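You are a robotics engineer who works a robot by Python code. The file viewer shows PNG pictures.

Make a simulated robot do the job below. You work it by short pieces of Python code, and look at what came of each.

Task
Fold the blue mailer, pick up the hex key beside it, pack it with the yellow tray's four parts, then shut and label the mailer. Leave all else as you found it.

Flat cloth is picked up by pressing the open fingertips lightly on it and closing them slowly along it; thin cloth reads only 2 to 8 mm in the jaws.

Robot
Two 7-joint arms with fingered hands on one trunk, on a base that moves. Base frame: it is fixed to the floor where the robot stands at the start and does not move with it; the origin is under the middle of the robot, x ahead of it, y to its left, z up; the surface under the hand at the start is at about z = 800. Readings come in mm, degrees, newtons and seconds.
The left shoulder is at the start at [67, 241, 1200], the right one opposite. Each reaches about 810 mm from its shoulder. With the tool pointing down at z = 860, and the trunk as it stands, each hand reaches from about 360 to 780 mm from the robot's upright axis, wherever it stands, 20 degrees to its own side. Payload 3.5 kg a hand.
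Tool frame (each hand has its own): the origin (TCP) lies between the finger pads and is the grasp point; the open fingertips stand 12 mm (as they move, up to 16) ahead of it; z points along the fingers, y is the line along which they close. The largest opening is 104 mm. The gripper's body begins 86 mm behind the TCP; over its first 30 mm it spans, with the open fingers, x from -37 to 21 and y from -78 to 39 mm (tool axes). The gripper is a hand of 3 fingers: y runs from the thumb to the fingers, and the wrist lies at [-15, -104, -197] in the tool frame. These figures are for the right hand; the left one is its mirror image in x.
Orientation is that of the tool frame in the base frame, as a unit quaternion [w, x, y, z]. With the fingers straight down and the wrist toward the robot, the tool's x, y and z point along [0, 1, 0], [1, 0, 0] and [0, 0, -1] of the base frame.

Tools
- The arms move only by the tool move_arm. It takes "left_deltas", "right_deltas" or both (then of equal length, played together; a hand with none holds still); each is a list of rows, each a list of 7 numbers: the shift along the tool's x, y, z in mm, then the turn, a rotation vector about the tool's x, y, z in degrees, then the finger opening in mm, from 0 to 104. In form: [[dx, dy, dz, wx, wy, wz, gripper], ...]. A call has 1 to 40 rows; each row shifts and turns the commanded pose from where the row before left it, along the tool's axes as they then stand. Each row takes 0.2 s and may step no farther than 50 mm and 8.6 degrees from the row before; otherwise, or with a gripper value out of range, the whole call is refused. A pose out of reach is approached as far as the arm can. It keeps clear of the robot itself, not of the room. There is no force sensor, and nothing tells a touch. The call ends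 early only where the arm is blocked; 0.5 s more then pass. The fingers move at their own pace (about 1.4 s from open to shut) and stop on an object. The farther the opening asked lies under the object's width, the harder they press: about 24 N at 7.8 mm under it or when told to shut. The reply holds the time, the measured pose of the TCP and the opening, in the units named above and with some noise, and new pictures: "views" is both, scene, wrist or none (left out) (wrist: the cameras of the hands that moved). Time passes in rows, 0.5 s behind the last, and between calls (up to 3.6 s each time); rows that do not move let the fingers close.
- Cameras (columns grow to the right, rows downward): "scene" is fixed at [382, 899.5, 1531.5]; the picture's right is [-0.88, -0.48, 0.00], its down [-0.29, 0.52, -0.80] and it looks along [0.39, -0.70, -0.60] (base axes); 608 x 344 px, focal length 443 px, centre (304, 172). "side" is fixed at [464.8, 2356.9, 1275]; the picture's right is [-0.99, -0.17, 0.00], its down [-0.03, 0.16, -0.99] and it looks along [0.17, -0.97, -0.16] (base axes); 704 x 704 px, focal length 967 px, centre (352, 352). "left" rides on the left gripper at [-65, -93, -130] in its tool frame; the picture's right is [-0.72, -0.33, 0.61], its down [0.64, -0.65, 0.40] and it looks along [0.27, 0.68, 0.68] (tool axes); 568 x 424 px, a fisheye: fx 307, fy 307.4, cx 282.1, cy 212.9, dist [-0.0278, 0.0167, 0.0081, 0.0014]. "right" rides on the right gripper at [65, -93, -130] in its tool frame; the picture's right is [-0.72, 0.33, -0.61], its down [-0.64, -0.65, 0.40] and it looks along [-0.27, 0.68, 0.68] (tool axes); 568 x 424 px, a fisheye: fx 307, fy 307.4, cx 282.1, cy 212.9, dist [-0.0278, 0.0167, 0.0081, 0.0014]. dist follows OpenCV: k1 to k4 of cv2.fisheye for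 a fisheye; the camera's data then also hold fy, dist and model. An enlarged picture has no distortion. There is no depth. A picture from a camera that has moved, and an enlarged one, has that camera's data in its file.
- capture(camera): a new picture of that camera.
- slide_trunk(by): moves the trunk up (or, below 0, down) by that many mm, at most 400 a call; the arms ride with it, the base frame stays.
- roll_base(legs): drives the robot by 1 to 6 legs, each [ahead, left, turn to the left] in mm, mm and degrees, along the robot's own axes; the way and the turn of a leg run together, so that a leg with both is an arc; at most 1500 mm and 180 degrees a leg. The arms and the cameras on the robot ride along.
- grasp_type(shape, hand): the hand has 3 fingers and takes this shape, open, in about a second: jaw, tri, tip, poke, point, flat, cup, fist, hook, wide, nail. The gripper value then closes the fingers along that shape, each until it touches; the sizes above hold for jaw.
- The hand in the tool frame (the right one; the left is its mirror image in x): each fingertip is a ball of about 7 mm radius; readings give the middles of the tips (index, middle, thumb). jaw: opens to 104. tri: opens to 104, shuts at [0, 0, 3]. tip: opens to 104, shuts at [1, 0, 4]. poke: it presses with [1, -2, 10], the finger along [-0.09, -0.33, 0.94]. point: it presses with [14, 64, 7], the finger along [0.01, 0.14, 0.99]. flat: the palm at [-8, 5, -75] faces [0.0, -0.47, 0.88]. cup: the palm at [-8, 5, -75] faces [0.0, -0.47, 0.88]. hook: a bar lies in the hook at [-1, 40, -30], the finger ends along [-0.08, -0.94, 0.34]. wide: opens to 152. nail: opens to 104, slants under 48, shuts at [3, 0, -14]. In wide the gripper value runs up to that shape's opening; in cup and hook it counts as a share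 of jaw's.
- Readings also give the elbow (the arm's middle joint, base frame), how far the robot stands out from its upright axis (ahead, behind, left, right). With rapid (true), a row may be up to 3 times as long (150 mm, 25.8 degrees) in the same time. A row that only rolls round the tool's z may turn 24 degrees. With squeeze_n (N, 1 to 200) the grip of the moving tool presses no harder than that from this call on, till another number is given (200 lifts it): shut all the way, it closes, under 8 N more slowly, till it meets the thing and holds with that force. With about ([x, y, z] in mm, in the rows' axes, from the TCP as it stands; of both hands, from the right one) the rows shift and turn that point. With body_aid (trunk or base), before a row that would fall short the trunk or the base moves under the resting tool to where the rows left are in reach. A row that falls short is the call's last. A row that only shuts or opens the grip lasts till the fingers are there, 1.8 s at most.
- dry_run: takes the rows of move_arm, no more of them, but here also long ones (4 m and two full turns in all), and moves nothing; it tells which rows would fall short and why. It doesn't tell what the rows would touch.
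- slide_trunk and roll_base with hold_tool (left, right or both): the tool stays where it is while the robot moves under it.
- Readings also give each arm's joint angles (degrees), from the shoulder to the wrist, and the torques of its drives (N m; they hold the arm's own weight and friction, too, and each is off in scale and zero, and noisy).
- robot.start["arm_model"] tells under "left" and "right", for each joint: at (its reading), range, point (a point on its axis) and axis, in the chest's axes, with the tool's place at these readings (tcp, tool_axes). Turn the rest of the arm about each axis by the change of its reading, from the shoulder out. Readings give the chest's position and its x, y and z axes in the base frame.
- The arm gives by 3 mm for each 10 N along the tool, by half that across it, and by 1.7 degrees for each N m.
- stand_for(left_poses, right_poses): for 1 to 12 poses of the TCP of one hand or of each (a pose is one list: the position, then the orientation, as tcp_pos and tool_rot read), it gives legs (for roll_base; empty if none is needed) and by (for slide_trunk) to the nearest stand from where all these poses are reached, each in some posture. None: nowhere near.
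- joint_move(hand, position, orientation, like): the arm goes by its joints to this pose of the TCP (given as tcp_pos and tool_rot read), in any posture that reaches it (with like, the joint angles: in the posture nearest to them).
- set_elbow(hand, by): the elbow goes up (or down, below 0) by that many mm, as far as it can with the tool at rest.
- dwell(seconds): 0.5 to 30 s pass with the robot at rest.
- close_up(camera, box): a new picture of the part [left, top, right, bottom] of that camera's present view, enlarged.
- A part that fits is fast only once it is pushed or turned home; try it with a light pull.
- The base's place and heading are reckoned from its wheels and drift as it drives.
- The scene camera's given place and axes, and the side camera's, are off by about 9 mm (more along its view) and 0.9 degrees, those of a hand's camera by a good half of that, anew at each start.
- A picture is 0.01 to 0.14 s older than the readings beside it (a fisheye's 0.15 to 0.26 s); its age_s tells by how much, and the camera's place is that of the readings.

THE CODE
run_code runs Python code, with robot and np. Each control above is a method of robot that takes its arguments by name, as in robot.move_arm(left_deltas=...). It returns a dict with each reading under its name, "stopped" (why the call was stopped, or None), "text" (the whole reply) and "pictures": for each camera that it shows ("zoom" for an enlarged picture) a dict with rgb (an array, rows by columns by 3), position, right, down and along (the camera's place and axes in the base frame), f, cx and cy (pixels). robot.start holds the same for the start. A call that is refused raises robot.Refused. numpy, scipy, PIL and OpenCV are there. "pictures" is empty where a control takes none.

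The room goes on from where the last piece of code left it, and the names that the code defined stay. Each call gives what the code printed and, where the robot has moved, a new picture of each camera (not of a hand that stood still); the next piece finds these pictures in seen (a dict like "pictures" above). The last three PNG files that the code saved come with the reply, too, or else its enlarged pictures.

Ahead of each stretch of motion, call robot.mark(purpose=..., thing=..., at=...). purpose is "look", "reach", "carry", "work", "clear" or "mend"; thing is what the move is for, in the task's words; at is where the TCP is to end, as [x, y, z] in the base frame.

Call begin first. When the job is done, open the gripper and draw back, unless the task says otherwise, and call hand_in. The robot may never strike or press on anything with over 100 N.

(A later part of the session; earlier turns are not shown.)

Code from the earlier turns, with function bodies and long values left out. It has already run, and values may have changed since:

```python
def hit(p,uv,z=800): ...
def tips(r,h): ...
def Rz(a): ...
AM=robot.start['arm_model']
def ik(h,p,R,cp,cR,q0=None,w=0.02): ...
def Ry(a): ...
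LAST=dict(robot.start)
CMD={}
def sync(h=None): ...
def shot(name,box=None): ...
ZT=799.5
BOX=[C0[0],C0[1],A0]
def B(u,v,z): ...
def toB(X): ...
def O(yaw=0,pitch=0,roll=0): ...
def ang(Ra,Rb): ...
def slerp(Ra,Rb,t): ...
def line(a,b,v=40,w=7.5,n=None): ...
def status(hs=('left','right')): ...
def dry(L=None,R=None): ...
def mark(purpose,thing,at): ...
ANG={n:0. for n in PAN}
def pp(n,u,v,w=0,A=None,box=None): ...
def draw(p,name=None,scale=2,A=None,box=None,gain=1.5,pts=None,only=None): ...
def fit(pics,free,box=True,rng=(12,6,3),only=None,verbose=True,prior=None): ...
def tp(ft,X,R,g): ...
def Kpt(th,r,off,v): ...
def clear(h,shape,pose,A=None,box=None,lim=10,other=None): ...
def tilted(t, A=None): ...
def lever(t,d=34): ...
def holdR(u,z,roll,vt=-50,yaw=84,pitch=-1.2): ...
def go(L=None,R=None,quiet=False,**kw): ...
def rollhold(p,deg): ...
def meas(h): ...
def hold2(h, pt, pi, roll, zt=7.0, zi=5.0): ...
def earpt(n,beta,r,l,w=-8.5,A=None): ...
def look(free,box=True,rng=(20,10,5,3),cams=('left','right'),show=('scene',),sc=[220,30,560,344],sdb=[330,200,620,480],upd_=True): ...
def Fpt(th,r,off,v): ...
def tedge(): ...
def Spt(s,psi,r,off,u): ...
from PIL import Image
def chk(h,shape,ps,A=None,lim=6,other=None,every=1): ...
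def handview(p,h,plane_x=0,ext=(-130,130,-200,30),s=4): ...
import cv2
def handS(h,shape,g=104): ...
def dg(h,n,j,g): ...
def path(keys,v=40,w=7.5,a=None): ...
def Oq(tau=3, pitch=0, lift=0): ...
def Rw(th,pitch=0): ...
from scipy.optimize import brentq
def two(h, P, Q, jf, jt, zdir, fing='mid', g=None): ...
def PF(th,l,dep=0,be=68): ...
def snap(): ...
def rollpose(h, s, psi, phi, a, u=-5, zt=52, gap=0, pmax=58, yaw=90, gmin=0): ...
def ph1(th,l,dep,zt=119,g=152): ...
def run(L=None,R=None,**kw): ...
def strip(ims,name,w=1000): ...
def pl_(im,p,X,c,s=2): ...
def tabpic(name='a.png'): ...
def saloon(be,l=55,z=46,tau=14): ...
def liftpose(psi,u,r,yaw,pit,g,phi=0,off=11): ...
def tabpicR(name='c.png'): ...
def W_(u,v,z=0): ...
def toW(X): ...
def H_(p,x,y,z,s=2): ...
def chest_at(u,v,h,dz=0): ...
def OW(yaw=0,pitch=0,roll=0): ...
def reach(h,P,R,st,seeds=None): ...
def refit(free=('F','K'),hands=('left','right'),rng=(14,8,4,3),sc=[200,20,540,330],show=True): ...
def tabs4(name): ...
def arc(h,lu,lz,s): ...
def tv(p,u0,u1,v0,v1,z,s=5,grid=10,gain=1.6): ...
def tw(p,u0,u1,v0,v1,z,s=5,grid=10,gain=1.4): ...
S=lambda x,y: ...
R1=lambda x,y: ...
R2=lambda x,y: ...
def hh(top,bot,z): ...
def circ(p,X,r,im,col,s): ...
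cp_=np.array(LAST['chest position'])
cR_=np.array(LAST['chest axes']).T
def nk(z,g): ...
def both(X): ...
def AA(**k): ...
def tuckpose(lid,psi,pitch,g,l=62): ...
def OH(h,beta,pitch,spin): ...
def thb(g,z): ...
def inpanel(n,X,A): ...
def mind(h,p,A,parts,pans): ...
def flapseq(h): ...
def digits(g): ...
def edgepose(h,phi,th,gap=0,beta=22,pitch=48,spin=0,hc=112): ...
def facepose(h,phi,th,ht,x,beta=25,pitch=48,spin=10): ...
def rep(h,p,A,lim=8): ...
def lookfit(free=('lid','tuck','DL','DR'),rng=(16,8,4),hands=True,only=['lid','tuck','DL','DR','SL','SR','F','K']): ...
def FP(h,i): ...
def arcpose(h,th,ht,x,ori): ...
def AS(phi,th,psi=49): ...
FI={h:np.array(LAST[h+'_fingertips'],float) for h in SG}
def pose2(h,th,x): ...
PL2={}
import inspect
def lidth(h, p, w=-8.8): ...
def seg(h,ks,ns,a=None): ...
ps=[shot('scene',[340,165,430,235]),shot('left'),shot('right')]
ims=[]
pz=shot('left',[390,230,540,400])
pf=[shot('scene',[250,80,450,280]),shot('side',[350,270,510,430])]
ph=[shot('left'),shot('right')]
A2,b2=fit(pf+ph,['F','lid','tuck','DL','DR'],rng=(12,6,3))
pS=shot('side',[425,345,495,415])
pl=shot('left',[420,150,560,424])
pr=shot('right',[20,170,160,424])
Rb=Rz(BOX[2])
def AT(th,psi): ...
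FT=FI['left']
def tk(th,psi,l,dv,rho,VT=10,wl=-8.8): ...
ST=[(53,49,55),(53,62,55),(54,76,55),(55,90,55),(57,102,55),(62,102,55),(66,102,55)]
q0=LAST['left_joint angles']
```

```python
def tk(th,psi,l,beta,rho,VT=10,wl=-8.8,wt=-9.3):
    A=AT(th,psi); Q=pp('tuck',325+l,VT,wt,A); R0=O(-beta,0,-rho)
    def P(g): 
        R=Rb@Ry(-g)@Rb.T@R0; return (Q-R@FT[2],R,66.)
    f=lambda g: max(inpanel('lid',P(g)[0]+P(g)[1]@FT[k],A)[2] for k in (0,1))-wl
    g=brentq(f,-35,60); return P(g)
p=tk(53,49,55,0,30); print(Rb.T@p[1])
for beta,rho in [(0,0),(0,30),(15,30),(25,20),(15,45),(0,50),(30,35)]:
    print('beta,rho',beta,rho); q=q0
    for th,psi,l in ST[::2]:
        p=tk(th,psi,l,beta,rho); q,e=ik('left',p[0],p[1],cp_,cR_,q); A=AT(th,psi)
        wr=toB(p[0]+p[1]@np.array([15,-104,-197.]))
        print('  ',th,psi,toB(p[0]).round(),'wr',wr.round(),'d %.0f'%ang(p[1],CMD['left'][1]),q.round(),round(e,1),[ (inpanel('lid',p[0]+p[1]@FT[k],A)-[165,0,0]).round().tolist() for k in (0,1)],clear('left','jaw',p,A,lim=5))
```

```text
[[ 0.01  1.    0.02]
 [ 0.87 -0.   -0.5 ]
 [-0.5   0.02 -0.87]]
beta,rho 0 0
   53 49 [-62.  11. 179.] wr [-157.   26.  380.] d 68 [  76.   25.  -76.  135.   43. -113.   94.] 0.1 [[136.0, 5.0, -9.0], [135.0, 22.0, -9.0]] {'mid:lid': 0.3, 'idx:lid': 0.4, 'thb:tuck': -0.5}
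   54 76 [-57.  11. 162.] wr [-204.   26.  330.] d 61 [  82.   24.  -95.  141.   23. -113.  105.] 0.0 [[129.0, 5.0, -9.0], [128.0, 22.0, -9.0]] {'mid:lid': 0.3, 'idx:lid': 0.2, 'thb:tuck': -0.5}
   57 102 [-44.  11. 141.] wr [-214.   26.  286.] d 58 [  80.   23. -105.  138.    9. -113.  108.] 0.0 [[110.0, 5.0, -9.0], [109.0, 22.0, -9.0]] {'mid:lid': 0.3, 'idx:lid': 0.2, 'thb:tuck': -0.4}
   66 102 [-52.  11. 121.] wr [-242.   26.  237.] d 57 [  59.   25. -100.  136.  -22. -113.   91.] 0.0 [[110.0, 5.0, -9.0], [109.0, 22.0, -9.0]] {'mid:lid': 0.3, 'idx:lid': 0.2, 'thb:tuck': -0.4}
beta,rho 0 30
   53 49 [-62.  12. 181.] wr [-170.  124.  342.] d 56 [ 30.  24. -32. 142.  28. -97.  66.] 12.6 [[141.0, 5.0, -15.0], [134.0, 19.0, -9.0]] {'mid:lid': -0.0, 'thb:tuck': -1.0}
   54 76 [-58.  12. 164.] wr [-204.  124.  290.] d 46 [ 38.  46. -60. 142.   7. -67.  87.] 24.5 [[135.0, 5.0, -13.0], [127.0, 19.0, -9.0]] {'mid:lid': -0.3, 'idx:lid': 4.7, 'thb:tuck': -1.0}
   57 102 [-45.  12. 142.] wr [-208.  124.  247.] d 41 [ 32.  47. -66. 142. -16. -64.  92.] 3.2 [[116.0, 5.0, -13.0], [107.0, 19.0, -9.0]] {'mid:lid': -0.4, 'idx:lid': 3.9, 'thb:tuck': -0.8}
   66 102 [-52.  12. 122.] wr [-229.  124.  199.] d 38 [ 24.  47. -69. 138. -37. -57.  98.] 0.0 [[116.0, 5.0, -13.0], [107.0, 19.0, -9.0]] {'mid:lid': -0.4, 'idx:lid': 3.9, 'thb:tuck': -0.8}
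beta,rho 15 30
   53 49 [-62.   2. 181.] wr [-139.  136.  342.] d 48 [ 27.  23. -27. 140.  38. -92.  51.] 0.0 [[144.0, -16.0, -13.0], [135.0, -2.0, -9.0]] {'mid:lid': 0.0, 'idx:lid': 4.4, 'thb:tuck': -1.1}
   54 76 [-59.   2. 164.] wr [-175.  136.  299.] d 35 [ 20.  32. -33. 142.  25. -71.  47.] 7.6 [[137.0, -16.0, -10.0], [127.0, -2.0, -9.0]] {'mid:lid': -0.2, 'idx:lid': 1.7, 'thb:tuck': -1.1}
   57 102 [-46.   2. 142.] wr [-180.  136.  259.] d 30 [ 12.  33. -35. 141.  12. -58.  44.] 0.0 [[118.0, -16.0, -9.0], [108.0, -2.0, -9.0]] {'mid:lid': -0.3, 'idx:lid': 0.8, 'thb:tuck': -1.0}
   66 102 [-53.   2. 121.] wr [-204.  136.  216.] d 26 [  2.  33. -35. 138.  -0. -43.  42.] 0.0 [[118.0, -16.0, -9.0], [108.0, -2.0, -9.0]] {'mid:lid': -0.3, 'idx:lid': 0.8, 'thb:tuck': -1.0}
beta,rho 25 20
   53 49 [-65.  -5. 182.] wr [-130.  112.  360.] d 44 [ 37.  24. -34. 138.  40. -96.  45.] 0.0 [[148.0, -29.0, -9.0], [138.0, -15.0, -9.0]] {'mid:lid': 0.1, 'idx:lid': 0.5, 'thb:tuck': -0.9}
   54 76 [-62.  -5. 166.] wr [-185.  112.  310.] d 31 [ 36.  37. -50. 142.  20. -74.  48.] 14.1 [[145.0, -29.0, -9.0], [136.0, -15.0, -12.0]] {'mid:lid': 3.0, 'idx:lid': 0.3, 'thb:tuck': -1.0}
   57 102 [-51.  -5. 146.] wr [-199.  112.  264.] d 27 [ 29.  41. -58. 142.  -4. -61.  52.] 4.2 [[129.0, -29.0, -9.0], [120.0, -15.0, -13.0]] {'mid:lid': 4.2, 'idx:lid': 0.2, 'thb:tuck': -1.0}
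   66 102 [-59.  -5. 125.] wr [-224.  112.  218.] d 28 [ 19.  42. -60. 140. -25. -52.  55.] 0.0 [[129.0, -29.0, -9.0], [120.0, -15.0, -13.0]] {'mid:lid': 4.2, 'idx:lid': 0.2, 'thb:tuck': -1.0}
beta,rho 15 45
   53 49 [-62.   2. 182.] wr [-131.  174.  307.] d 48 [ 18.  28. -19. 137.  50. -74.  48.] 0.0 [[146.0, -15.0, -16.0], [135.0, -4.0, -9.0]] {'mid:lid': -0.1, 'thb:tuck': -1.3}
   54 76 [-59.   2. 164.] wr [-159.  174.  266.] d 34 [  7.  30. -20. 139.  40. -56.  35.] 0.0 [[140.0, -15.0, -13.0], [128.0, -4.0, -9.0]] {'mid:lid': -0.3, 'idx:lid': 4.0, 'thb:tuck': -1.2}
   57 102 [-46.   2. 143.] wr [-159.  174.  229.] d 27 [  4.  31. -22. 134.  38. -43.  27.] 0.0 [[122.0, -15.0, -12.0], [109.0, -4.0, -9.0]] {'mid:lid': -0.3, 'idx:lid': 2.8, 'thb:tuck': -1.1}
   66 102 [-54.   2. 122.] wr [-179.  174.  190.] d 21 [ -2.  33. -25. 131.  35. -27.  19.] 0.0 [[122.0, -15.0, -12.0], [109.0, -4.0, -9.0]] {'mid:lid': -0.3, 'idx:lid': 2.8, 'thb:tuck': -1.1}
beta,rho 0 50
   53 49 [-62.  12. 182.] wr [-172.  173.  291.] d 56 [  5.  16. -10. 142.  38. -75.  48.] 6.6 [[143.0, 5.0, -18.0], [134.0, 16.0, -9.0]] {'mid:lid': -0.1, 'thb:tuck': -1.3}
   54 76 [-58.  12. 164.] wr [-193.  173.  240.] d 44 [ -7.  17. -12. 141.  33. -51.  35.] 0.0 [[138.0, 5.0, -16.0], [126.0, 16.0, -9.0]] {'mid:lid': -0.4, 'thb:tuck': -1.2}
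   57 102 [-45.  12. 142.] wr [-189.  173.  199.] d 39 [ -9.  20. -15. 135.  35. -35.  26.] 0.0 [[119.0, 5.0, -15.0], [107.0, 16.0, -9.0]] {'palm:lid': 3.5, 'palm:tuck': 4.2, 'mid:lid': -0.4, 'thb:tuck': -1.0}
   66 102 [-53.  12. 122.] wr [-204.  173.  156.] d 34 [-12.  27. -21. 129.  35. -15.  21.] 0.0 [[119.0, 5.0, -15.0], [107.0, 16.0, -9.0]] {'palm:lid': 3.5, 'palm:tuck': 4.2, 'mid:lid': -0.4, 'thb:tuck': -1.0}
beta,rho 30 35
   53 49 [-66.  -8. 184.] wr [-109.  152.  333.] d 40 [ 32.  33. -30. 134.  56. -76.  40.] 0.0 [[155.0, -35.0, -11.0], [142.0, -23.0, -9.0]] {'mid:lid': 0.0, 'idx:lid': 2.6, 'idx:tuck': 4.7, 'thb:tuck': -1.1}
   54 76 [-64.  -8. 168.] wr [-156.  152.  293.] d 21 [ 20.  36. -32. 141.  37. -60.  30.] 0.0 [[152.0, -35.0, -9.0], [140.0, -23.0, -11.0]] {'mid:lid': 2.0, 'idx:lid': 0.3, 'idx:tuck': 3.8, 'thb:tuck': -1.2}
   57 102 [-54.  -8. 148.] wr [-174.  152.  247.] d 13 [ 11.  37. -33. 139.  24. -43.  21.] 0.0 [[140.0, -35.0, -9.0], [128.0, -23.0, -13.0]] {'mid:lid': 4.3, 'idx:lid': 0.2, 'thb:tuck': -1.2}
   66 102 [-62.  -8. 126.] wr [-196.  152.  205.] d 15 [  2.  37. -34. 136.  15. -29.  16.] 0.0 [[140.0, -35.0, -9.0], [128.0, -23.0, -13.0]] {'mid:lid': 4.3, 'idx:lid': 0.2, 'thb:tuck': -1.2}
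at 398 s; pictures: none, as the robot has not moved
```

```python
sc=shot('scene')
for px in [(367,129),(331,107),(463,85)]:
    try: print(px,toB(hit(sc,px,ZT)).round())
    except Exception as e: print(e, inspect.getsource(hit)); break
def interpx(h,th):
    ths=[t for t,x in PL2[h]]; X=np.array([x for t,x in PL2[h]]); return np.array([np.interp(th,ths,X[:,i]) for i in range(5)])
# phase 1
K1={}
for h in ('left','right'):
    x=interpx(h,49); K1[h]=pose2(h,50,x)
    A=AS(94,50); print(h,toB(K1[h][0]).round(1),(K1[h][0]-CMD[h][0])@Rb,[ (inpanel('lid',K1[h][0]+K1[h][1]@FI[h][k],A)-[165,0,0]).round().tolist() for k in (0,1)],toB(K1[h][0]+K1[h][1]@FI[h][2]).round(),clear(h,'jaw',K1[h],A,lim=8))
FR=np.array(LAST['right_fingertips']); print(FR)
xr=interpx('right',49)
i50=inpanel('lid',K1['right'][0]+K1['right'][1]@FI['right'][0],AS(94,50)); 
K2r=tp(FI['right'][0],pp('lid',i50[0],i50[1],-8.8,AT(55,49)),OH('right',xr[0]+2,xr[1]-14,xr[2]+2),70)
print('K2r',toB(K2r[0]).round(),toB(K2r[0]+K2r[1]@FR[2]).round(),clear('right','jaw',K2r,AT(55,49),lim=10))
# brace candidates
q=LAST['right_joint angles']
for beta,pit,rol in [(87,12,0),(87,20,10),(87,25,15),(87,15,-10)]:
    R=O(beta,pit,rol); z=Rb.T@R[:,2]
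    p=tp((FR[0]+FR[2])/2,B(83+7.7,0,52),R,70)
    qq,e=ik('right',p[0],p[1],cp_,cR_,q)
    print(beta,pit,rol,z.round(2),[toB(p[0]+p[1]@f).round().tolist() for f in FR],qq.round(),round(e,1),clear('right','jaw',p,AT(55,49),lim=20))
```

```text
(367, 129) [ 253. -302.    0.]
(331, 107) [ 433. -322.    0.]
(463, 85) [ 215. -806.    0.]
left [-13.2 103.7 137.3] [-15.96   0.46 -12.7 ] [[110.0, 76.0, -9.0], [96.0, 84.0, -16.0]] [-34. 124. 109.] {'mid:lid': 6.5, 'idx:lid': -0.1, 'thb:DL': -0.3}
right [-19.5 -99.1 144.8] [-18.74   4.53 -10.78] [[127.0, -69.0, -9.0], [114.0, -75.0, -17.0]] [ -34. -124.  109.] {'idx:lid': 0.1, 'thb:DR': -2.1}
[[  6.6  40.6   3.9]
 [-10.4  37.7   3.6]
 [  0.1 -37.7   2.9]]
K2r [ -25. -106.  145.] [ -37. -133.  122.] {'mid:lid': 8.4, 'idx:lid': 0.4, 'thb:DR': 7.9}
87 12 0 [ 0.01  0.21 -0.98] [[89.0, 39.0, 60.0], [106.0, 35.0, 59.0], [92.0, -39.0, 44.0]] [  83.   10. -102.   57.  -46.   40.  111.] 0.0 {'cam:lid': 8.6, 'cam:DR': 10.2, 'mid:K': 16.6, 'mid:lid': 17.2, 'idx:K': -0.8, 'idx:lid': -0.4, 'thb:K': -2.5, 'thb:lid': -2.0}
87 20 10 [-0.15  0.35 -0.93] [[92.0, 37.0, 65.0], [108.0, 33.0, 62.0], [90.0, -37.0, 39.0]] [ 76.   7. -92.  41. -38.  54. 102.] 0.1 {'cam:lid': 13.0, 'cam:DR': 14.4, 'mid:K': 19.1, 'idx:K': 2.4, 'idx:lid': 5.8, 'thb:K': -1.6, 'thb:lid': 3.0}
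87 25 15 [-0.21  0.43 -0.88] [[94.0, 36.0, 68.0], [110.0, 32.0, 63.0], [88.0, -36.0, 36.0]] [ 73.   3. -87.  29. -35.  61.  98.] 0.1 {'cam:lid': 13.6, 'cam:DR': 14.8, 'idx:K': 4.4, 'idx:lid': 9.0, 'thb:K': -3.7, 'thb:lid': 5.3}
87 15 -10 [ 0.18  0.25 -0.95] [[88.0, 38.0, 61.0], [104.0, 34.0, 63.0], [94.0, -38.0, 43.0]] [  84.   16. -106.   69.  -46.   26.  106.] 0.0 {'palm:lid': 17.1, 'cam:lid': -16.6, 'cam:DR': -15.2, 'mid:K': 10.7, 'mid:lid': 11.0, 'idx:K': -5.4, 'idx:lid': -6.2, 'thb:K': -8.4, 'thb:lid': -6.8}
at 398 s; pictures: none, as the robot has not moved
```

```python
VT=-8; BE,RH=30,42
T0=tk(53,52,50,BE,RH,VT); nl=pp('lid',300,0,-1,AT(53,49))-pp('lid',300,0,0,AT(53,49))
H0=(T0[0]+Rb@np.array([0,6,16.]),T0[1],66.)
def bezpath(a,b,ft,vias,n,rs=(0,1)):
    cp=np.array([a[0]+a[1]@ft,*vias,b[0]+b[1]@ft]); out=[]
    for i in range(1,n+1):
        t=i/n; s=0.7*t+0.3*t*t*(3-2*t); c=cp.copy()
        while len(c)>1: c=c[:-1]*(1-s)+c[1:]*s
        R=slerp(a[1],b[1],np.clip((t-rs[0])/(rs[1]-rs[0]),0,1)); out.append((c[0]-R@ft,R,a[2]+(b[2]-a[2])*t))
    return out
L1=line(CMD['left'],K1['left'],n=3); R1=line(CMD['right'],K1['right'],n=3)
R2=line(K1['right'],K2r,n=3)
L2=bezpath(K1['left'],H0,FT[2],[B(-30,160,140),B(-60,175,250),B(-90,70,225)],9)
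ths=[48,50,52,53]+[53]*9
for i,p in enumerate(L2):
    A=AT(ths[i+1],49); r=R2[min(i,2)]
    print(i,toB(p[0]).round(),toB(p[0]+p[1]@FT[2]).round(),'step %.0f %.1f'%(np.linalg.norm(p[0]-([K1['left']]+L2)[i][0]),ang(p[1],([K1['left']]+L2)[i][1])),clear('left','jaw',p,A,lim=12,other=('right','jaw',r)))
dry(L1+L2,R1+R2);
```

```text
0 [-11. 115. 149.] [-34. 135. 123.] step 17 4.8 {'idx:lid': 10.8, 'thb:DL': 6.6}
1 [-12. 124. 169.] [-38. 145. 145.] step 22 4.8 {}
2 [-17. 127. 192.] [-45. 147. 171.] step 24 4.8 {}
3 [-25. 119. 213.] [-55. 139. 195.] step 24 4.8 {}
4 [-35. 100. 227.] [-67. 120. 211.] step 25 4.8 {}
5 [-45.  71. 230.] [-78.  91. 217.] step 30 4.8 {}
6 [-53.  38. 223.] [-87.  57. 213.] step 35 4.8 {}
7 [-58.   6. 211.] [-94.  24. 204.] step 35 4.8 {}
8 [-61. -20. 197.] [-97.  -2. 193.] step 30 4.8 {'thb:tuck': 11.8}
dry 12 rows: every row is in reach
left fingertips at the last pose, as now bent (base frame): [[632.0, 80.0, 1001.0], [642.0, 88.0, 990.0], [580.0, 143.0, 992.0]]
right fingertips at the last pose, as now bent (base frame): [[637.0, 55.0, 962.0], [650.0, 44.0, 959.0], [601.0, 1.0, 920.0]]
at 398 s; pictures: scene, side
```

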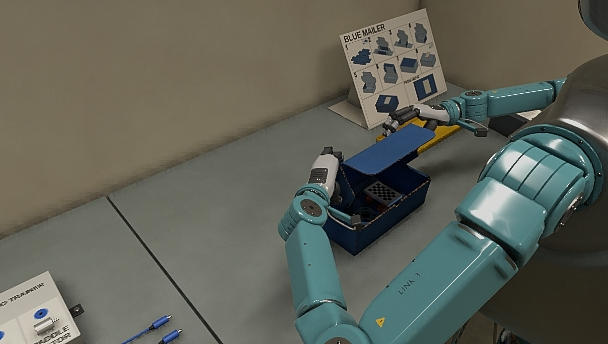

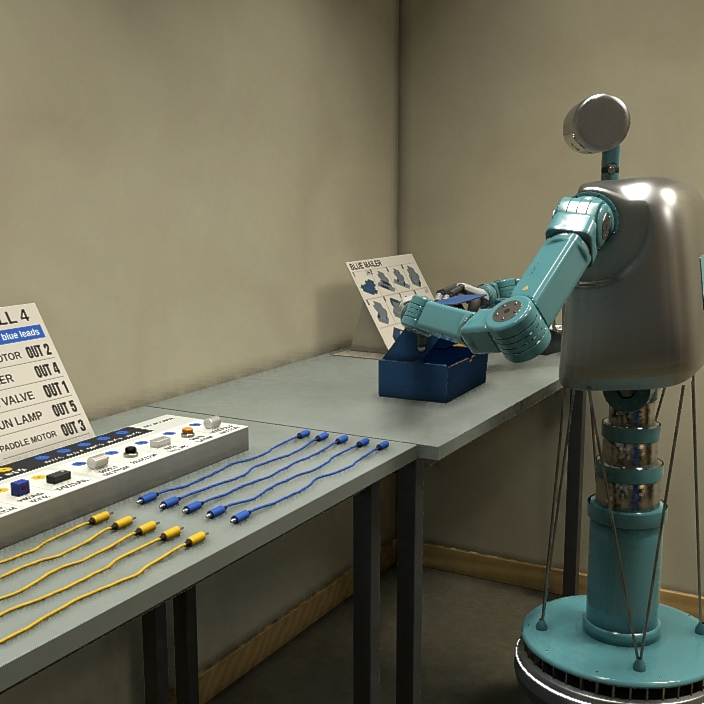

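```python
print(clear('left','jaw',T0,AT(53,52),lim=12,other=('right','jaw',K2r)))
mark('work','blue mailer lid',H0[0])
run(L1+L2,R1+R2)
ANG.update(lid=53,DL=89,DR=89)
A2,b2=lookfit(free=('K','lid','tuck','DL','DR'),rng=(24,14,8,4))
```

```text
{'mid:lid': 0.0, 'mid:o_idx': 16.2, 'idx:lid': 4.4, 'idx:tuck': 9.3, 'idx:o_idx': 13.1, 'thb:tuck': -1.3}
dry 12 rows: every row is in reach
left fingertips at the last pose, as now bent (base frame): [[632.0, 80.0, 1001.0], [642.0, 88.0, 990.0], [580.0, 143.0, 992.0]]
right fingertips at the last pose, as now bent (base frame): [[637.0, 55.0, 962.0], [650.0, 44.0, 959.0], [601.0, 1.0, 920.0]]
left tcp [-57.72 -19.36 198.2 ] dev [3.34 0.85 0.89] rot 0.5 w 66.6 jaw tipsB [[-26.9, -45.5, 202.3], [-18.7, -35.1, 191.1], [-94.4, -1.3, 192.4]]
   q [48.1, 45.7, -47.9, 130.0, 65.3, -56.3, 50.3] tq [11.1, 3.62, 3.54, 2.85, -0.11, 1.15, 0.02] elb [-213.  394.  245.] ft [[-6.3, 39.9, 3.9], [11.0, 41.0, 4.4], [-0.4, -41.1, 3.6]]
right tcp [ -23.46 -103.42  142.4 ] dev [ 2.01  2.2  -2.55] rot 0.3 w 70.6 wide tipsB [[-16.7, -66.4, 161.6], [0.3, -72.1, 161.6], [-37.4, -135.8, 116.8]]
   q [80.7, 54.8, -100.7, 115.4, -32.3, 9.3, 105.0] tq [8.09, 2.21, 4.94, 0.35, 0.25, 0.3, 0.16] elb [-201. -525.  339.] ft [[7.2, 41.3, 5.1], [-10.7, 42.3, 3.8], [0.5, -43.5, 2.0]]
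NOTE: ["left joints allow a turn about the tool's z of: [210.0, -170.0]", "right joints allow a turn about the tool's z of: [160.0, -280.0]"]
fit n 1060 med res 1.68 box [661.47 124.58 -18.56] d [-13.31   4.22] -1.57 {'K': np.float64(90.5), 'lid': np.float64(49.2), 'tuck': np.float64(49.8), 'DL': np.float64(89.6), 'DR': np.float64(90.8)}
at 401 s; pictures: scene, right, left, side, a.png, b.png, c.png
```

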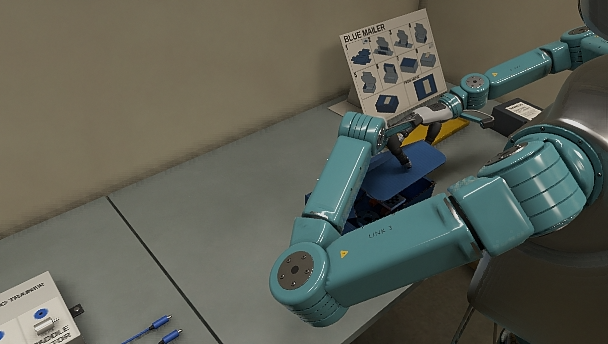

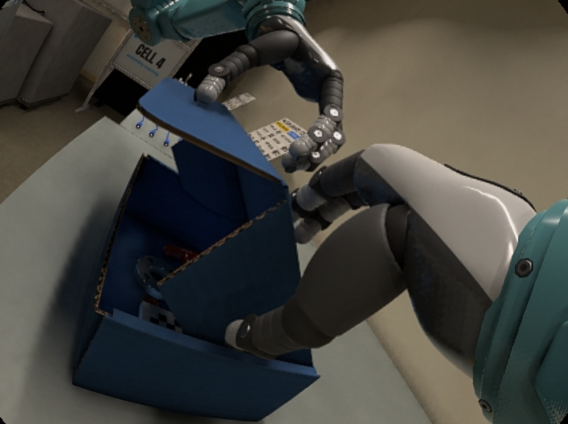

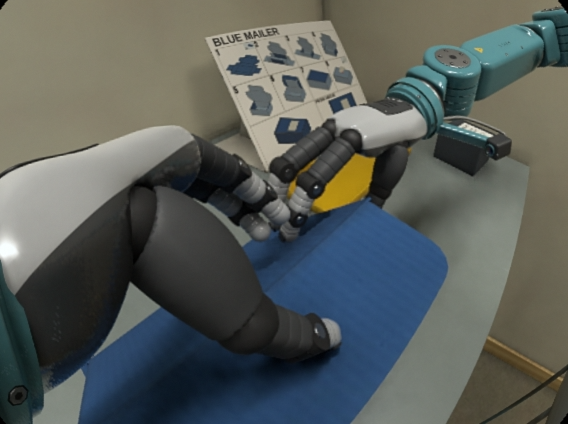

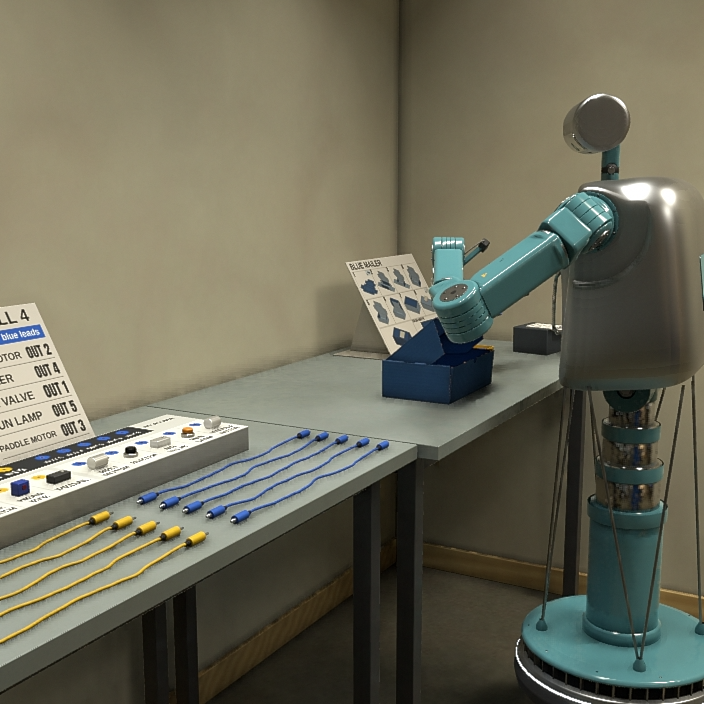

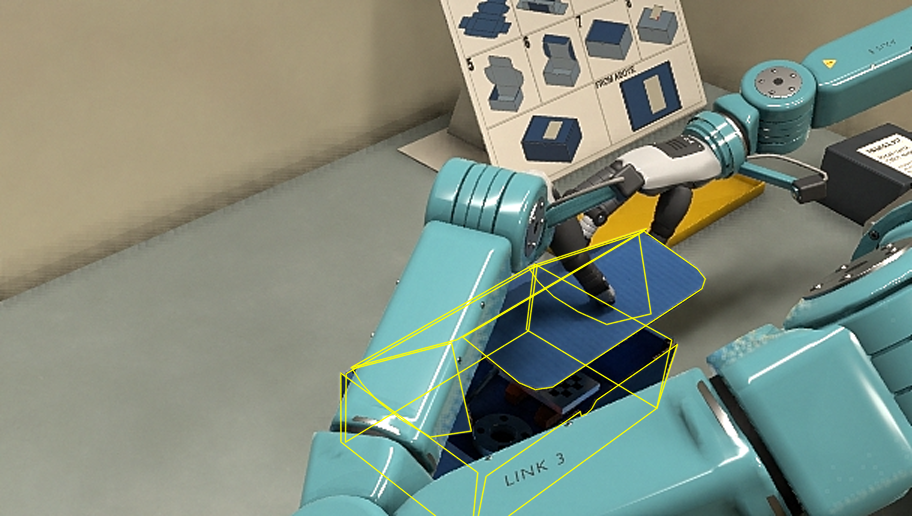

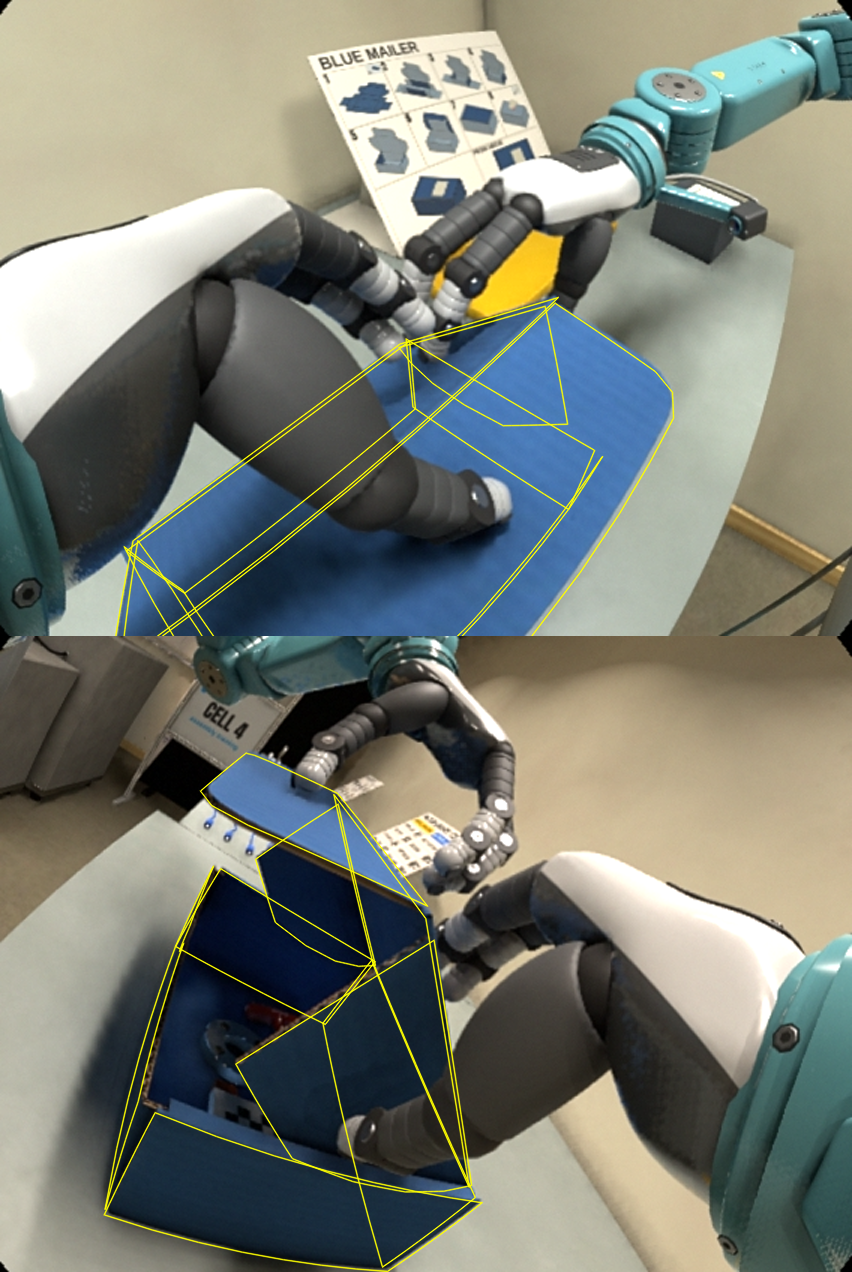

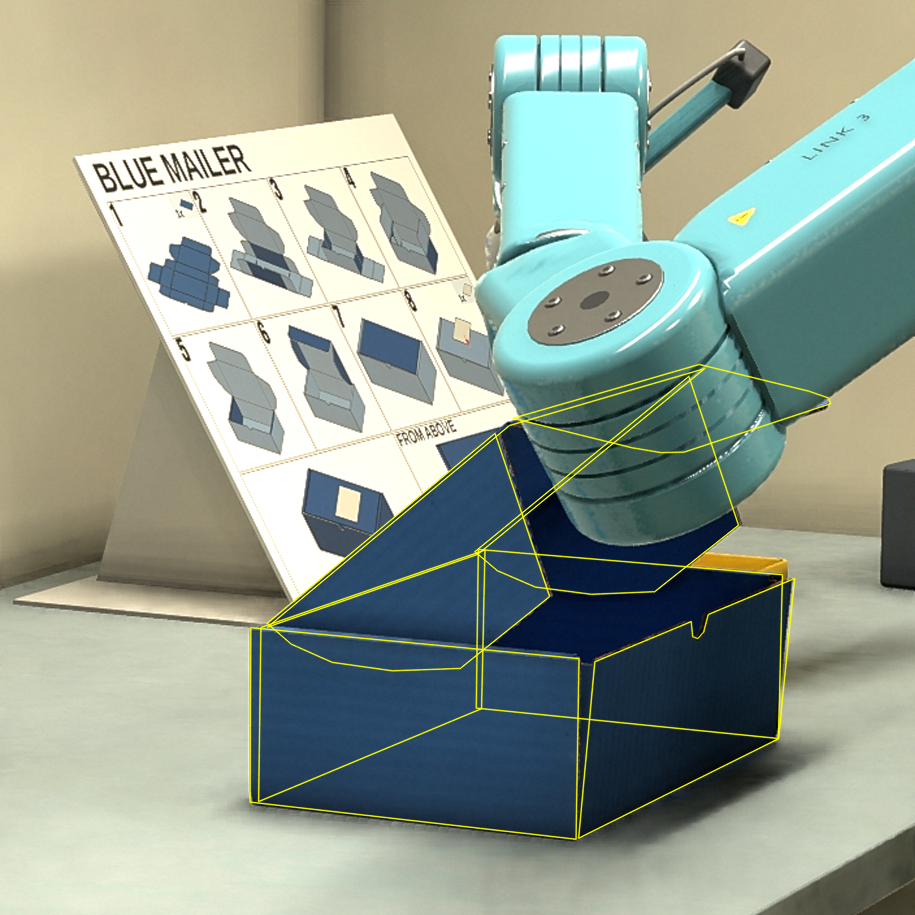

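```python
BOX[:]=list(b2); ANG.update({k:A2[k] for k in ('lid','tuck')}); Rb=Rz(BOX[2])
status()
for h in ('left','right'):
    T=tips(LAST,h); print(h,[ (inpanel('lid',t,ANG)-[165,0,0]).round(1).tolist() for t in T[:2]],(inpanel('tuck',T[2],ANG)-[325,0,0]).round(1))
FT=np.array(LAST['left_fingertips']); FR=np.array([[6.3,42,4.2],[-10.7,42.3,3.8],[0.4,-43.4,2.2]])
VT=-5
ST=[(51.5,55,47),(52,66,50),(53,78,53),(55,91,55),(58,103,55),(62,103,55),(66,103,55)]
KS=[tk(th,psi,l,BE,RH,VT) for th,psi,l in ST]
q=LAST['left_joint angles']
for (th,psi,l),p in zip(ST,KS):
    q,e=ik('left',p[0],p[1],cp_,cR_,q); A=AT(th,psi)
    print(th,psi,toB(p[0]).round(),q.round(),round(e,1),[ (inpanel('lid',p[0]+p[1]@FT[k],A)-[165,0,0]).round().tolist() for k in (0,1)],toB(p[0]+p[1]@FT[2]).round(),'tip',toB(pp('tuck',402,0,-1.5,A)).round(1),clear('left','jaw',p,A,lim=8,other=('right','jaw',meas('right')) if th<52 else None))
def brace(pit=14,rol=9,vc=-8,z=55,gap=0.3):
    def P(be): return tp(FR[0]*0.5+FR[2]*0.5,B(95,vc,z),O(be,pit,rol),70)
    f=lambda be: mind('right',P(be),AT(55,90),['idx'],['K'])-mind('right',P(be),AT(55,90),['thb'],['K'])
    be=brentq(f,75,100); p=P(be); d=mind('right',p,AT(55,90),['idx'],['K'])
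    return (p[0]+Rb@np.array([gap-d,0,0]),p[1],70.),be
BR,be=brace(); print(be,[toB(BR[0]+BR[1]@f).round(1).tolist() for f in FR],ik('right',BR[0],BR[1],cp_,cR_,LAST['right_joint angles']))
print(clear('right','jaw',BR,AT(52,60),lim=15,other=('left','jaw',KS[0])))
```

```text
left tcp [-43.75 -24.79 198.2 ] dev [3.32 0.94 0.89] rot 0.5 w 66.6 jaw tipsB [[-12.3, -50.1, 202.3], [-4.3, -39.5, 191.1], [-80.9, -7.8, 192.4]]
   q [48.1, 45.7, -47.9, 130.0, 65.3, -56.3, 50.3] tq [11.1, 3.62, 3.54, 2.85, -0.11, 1.15, 0.02] elb [-211.  384.  245.] ft [[-6.3, 39.9, 3.9], [11.0, 41.0, 4.4], [-0.4, -41.1, 3.6]]
right tcp [  -7.2  -107.88  142.4 ] dev [ 1.95  2.25 -2.55] rot 0.3 w 70.6 wide tipsB [[-1.5, -70.7, 161.6], [15.7, -75.9, 161.6], [-20.3, -140.6, 116.8]]
   q [80.7, 54.8, -100.7, 115.4, -32.3, 9.3, 105.0] tq [8.09, 2.21, 4.94, 0.35, 0.25, 0.3, 0.16] elb [-174. -534.  339.] ft [[7.2, 41.3, 5.1], [-10.7, 42.3, 3.8], [0.5, -43.5, 2.0]]
left [[147.6, -50.1, -27.7], [134.3, -39.5, -24.4]] [40.2 -7.8 -9.4]
right [[112.9, -70.7, -3.9], [99.8, -75.9, -15.1]] [  -7.8 -140.6   74.8]
51.5 55 [-55. -23. 184.] [ 47.  46. -49. 128.  70. -55.  47.] 0.0 [[145.0, -49.0, -13.0], [132.0, -39.0, -9.0]] [-91.  -5. 180.] tip [-118.    -0.   164.2] {'mid:lid': 0.1, 'idx:lid': 4.9, 'thb:tuck': 0.1}
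52 66 [-57. -23. 177.] [ 42.  48. -49. 133.  60. -51.  46.] 0.0 [[147.0, -49.0, -11.0], [133.0, -39.0, -9.0]] [-93.  -5. 168.] tip [-113.3   -0.   148.7] {'mid:lid': -0.1, 'idx:lid': 2.8, 'thb:tuck': 0.1}
53 78 [-59. -23. 169.] [ 36.  49. -48. 136.  48. -45.  44.] 0.0 [[147.0, -49.0, -9.0], [133.0, -39.0, -9.0]] [-92.  -5. 154.] tip [-105.4   -0.   131.9] {'mid:lid': -0.2, 'idx:lid': 0.7, 'thb:tuck': -0.0}
55 91 [-58. -23. 158.] [ 28.  49. -48. 138.  34. -38.  40.] 0.0 [[145.0, -49.0, -9.0], [132.0, -39.0, -11.0]] [-88.  -5. 136.] tip [-93.9  -0.  113.8] {'mid:lid': 1.7, 'idx:lid': 0.2, 'thb:tuck': -0.1}
58 103 [-53. -23. 145.] [ 25.  49. -48. 135.  29. -33.  37.] 0.0 [[135.0, -49.0, -9.0], [121.0, -39.0, -11.0]] [-81.  -5. 121.] tip [-80.7   0.   97.5] {'mid:lid': 2.1, 'idx:lid': 0.2, 'thb:tuck': -0.3}
62 103 [-56. -23. 135.] [ 20.  48. -47. 135.  23. -29.  35.] 0.0 [[135.0, -49.0, -9.0], [121.0, -39.0, -11.0]] [-83.  -5. 109.] tip [-81.1   0.   86.1] {'mid:lid': 2.1, 'idx:lid': 0.2, 'thb:tuck': -0.3}
66 103 [-60. -23. 125.] [ 16.  47. -47. 134.  18. -25.  33.] 0.0 [[135.0, -49.0, -9.0], [121.0, -39.0, -11.0]] [-84.  -5.  98.] tip [-80.8  -0.   74.8] {'mid:lid': 2.1, 'idx:lid': 0.2, 'thb:tuck': -0.3}
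88.65477271462977 [[89.9, 33.7, 64.7], [106.8, 33.5, 62.5], [90.9, -49.7, 45.3]] (array([  83.69,    8.97, -105.23,   51.11,  -32.77,   46.58,  106.95]), np.float64(0.041362689617374535))
{'idx:K': 0.3, 'idx:lid': 3.6, 'thb:K': 0.3, 'thb:lid': 4.5}
at 401 s; pictures: none, as the robot has not moved
```

```python
sync('left')
BR,be=brace(gap=-1.0)
dR=CMD['right'][0]-meas('right')[0]
a=meas('right')
RB=bezpath(a,BR,FR[2],[B(20,-175,160),B(135,-140,150),B(118,-55,70)],9,rs=(0,0.8))
A=AT(51.5,55)
for i,p in enumerate(RB):
    pr=([a]+RB)[i]
    print(i,toB(p[0]).round(),[toB(p[0]+p[1]@FR[k]).round().tolist() for k in (0,2)],'step %.0f %.1f'%(np.linalg.norm(p[0]-pr[0]),ang(p[1],pr[1])),clear('right','jaw',p,A,lim=12,other=('left','jaw',KS[0])))
print(clear('right','jaw',a,A,lim=12,other=('left','jaw',KS[0])))
```

```text
0 [   9. -115.  153.] [[14.0, -77.0, 172.0], [-3.0, -149.0, 129.0]] step 21 3.7 {}
1 [  33. -117.  160.] [[37.0, -77.0, 177.0], [22.0, -152.0, 138.0]] step 25 3.7 {}
2 [  61. -109.  159.] [[63.0, -69.0, 174.0], [51.0, -146.0, 139.0]] step 29 3.7 {}
3 [ 87. -93. 150.] [[88.0, -53.0, 162.0], [79.0, -132.0, 131.0]] step 32 3.7 {}
4 [105. -71. 132.] [[104.0, -30.0, 143.0], [98.0, -111.0, 115.0]] step 34 3.7 {}
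5 [112. -47. 109.] [[110.0, -6.0, 118.0], [107.0, -88.0, 94.0]] step 34 3.7 {}
6 [110. -27.  86.] [[106.0, 15.0, 94.0], [106.0, -68.0, 73.0]] step 31 3.7 {}
7 [102. -13.  69.] [[98.0, 28.0, 76.0], [99.0, -55.0, 56.0]] step 23 0.7 {'idx:K': 8.2, 'idx:lid': 9.9, 'thb:K': 8.2, 'thb:lid': 11.4}
8 [93. -8. 58.] [[89.0, 34.0, 65.0], [90.0, -50.0, 45.0]] step 15 0.0 {'idx:K': -1.0, 'idx:lid': 2.3, 'thb:K': -1.0, 'thb:lid': 3.2}
{'mid:lid': 10.4, 'idx:lid': 1.5, 'thb:DR': 10.5}
at 401 s; pictures: none, as the robot has not moved
```

```python
sync('right')
L=seg('left',KS[:2],[2,3]); L+= [KS[1]]*6; L+=seg('left',KS[2:5],[2,2,2],a=KS[1])
R_=[CMD['right']]*2+RB
mark('work','blue mailer tuck flap',L[-1][0])
run(L,R_)
ANG.update(lid=57,tuck=100)
A2,b2=lookfit(free=('K','lid','tuck','F'),rng=(24,14,8,4))
```

```text
dry 17 rows: every row is in reach
left fingertips at the last pose, as now bent (base frame): [[616.0, 86.0, 963.0], [631.0, 92.0, 958.0], [580.0, 144.0, 921.0]]
right fingertips at the last pose, as now bent (base frame): [[754.0, 127.0, 865.0], [771.0, 122.0, 862.0], [730.0, 48.0, 845.0]]
left tcp [-56.94 -24.79 145.3 ] dev [-4.34 -1.58  0.6 ] rot 0.4 w 66.7 jaw tipsB [[-32.8, -51.1, 164.7], [-19.9, -40.8, 159.2], [-87.1, -5.9, 122.3]]
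   q [25.0, 48.9, -48.6, 136.1, 28.2, -33.2, 38.3] tq [7.84, 5.16, 2.96, 2.57, -0.6, 0.87, -0.16] elb [-291.  391.  203.] ft [[-6.3, 39.9, 3.9], [11.0, 41.0, 4.4], [-1.5, -42.3, 2.3]]
right tcp [ 92.64 -10.01  58.8 ] dev [-0.27 -1.83  1.09] rot 0.6 w 70.7 wide tipsB [[88.4, 32.2, 65.6], [104.9, 31.8, 63.3], [91.2, -51.1, 46.7]]
   q [83.8, 9.2, -104.6, 51.5, -34.0, 47.0, 107.7] tq [14.29, -0.27, 4.86, -0.48, 0.74, 0.23, 0.32] elb [ -71. -321.  323.] ft [[6.0, 42.4, 4.1], [-10.7, 42.3, 3.8], [-1.1, -42.8, 2.1]]
NOTE: ["left joints allow a turn about the tool's z of: [20.0, -40.0]", "right joints allow a turn about the tool's z of: [50.0, -10.0]"]
fit n 919 med res 1.40 box [663.34 126.25 -18.25] d [1.24 2.18] 0.3 {'K': np.float64(90.1), 'lid': np.float64(60.6), 'tuck': np.float64(92.9), 'F': np.float64(86.1)}
at 405 s; pictures: scene, right, left, side, a.png, b.png, c.png
```

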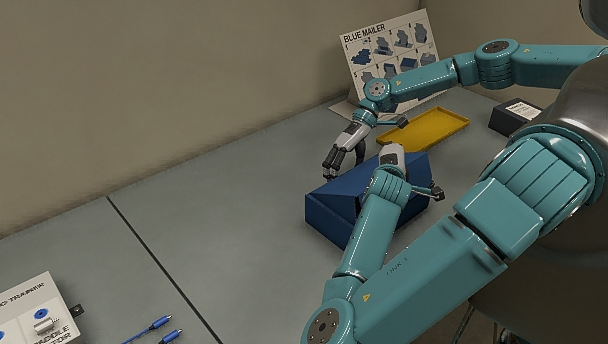

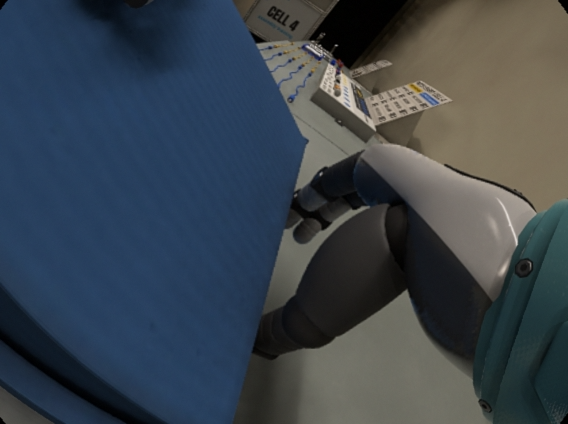

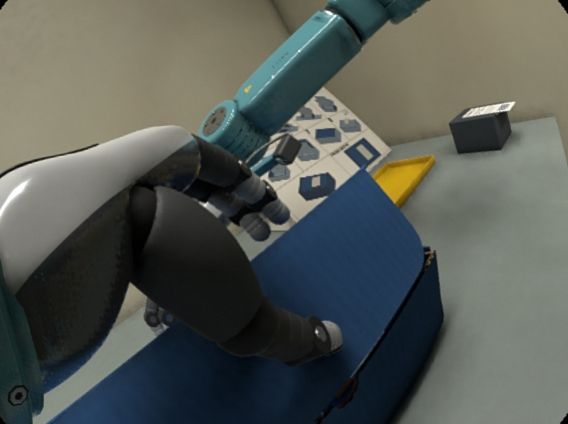

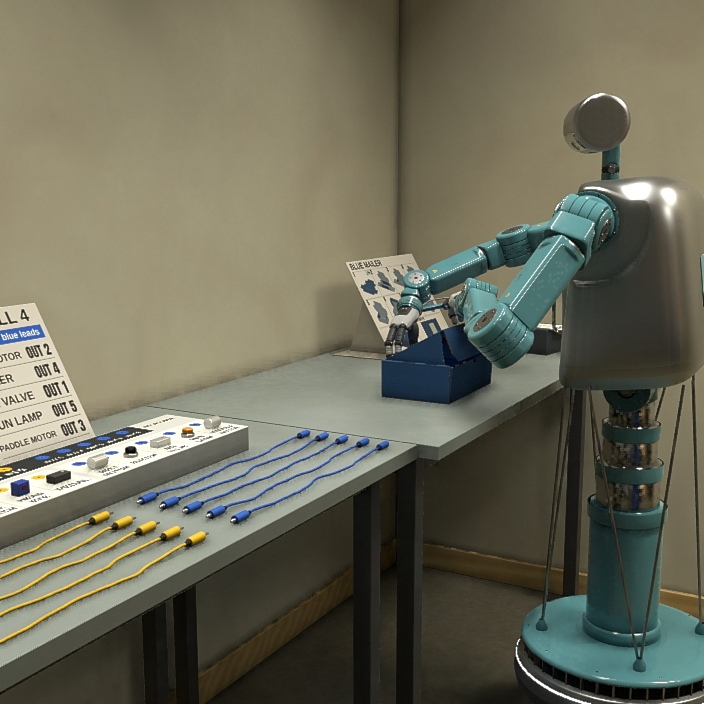

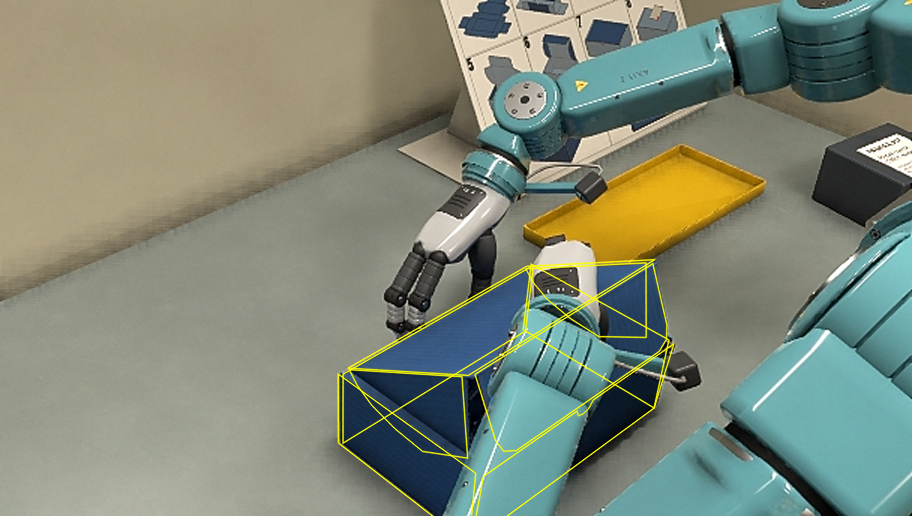

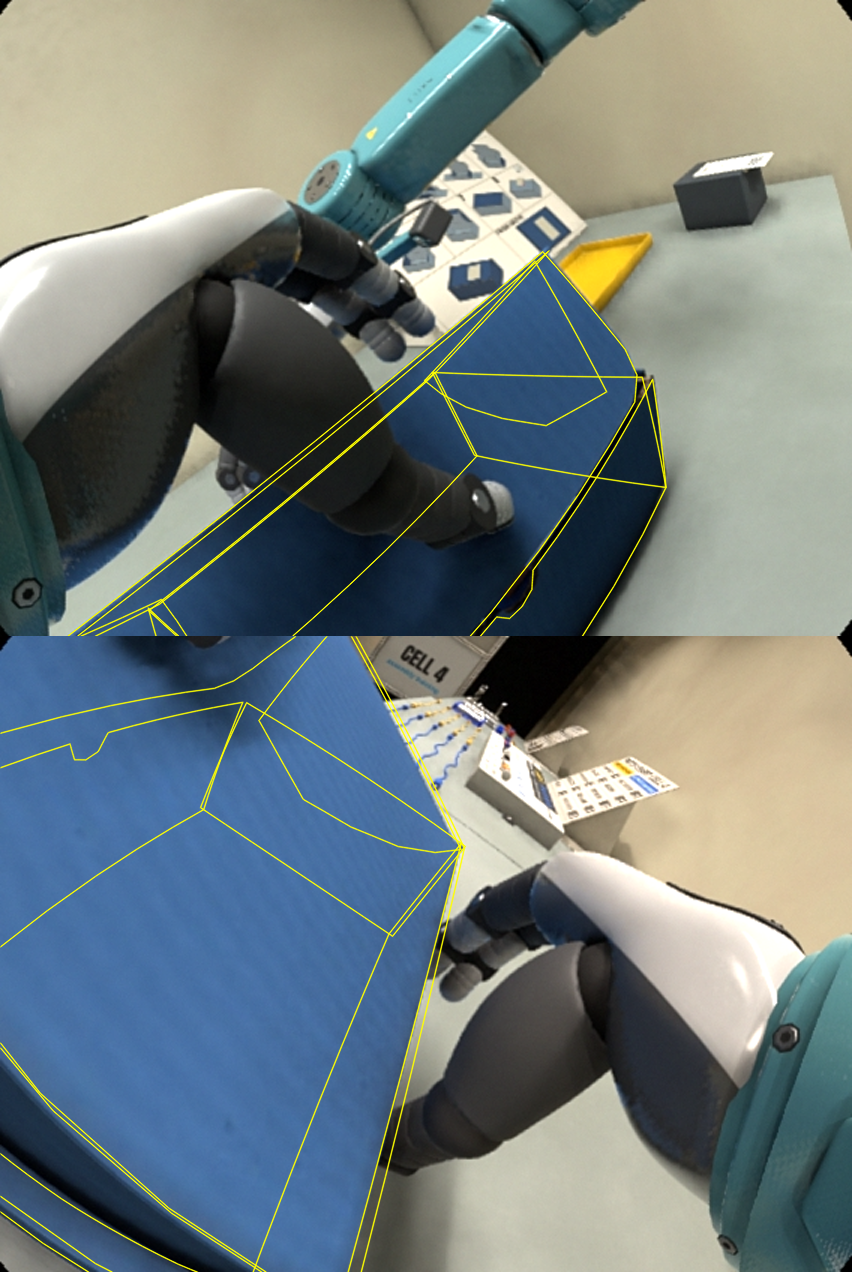

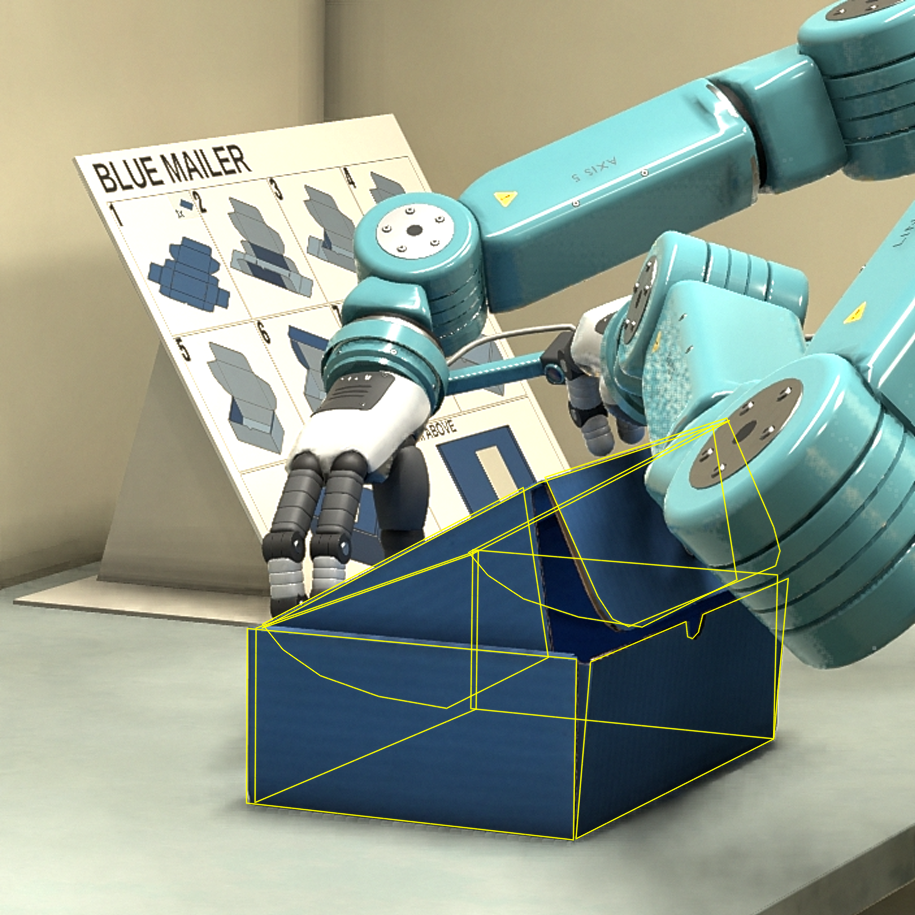

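```python
BOX[:]=list(b2); ANG.update({k:A2[k] for k in ('lid','tuck','F')}); Rb=Rz(BOX[2])
T=tips(LAST,'left'); print([ (inpanel('lid',t,ANG)-[165,0,0]).round(1).tolist() for t in T[:2]],(inpanel('tuck',T[2],ANG)-[325,0,0]).round(1))
print('tip',toB(pp('tuck',402,0,-1.5,ANG)).round(1),'wall',toB(pp('F',-164,0,1.5,ANG)).round(1))
FT=np.array(LAST['left_fingertips']); dL=CMD['left'][0]-meas('left')[0]; print(dL@Rb)
pS=shot('side',[430,325,490,385]); Image.fromarray(draw(pS,None,1.3,only=['F','tuck'],gain=2.2)).save('/tmp/a.png')
pl=shot('left',[330,200,470,340]); Image.fromarray(draw(pl,None,1.5,only=['F','tuck'],gain=2.2)).save('/tmp/b.png')
```

```text
[[140.1, -53.1, -12.5], [126.1, -42.9, -14.1]] [50.6 -7.6 -8.8]
tip [-93.6   0.   95.4] wall [-85.7  -0.   83.9]
[ 4.34  1.56 -0.6 ]
at 405 s; pictures: a.png, b.png
```

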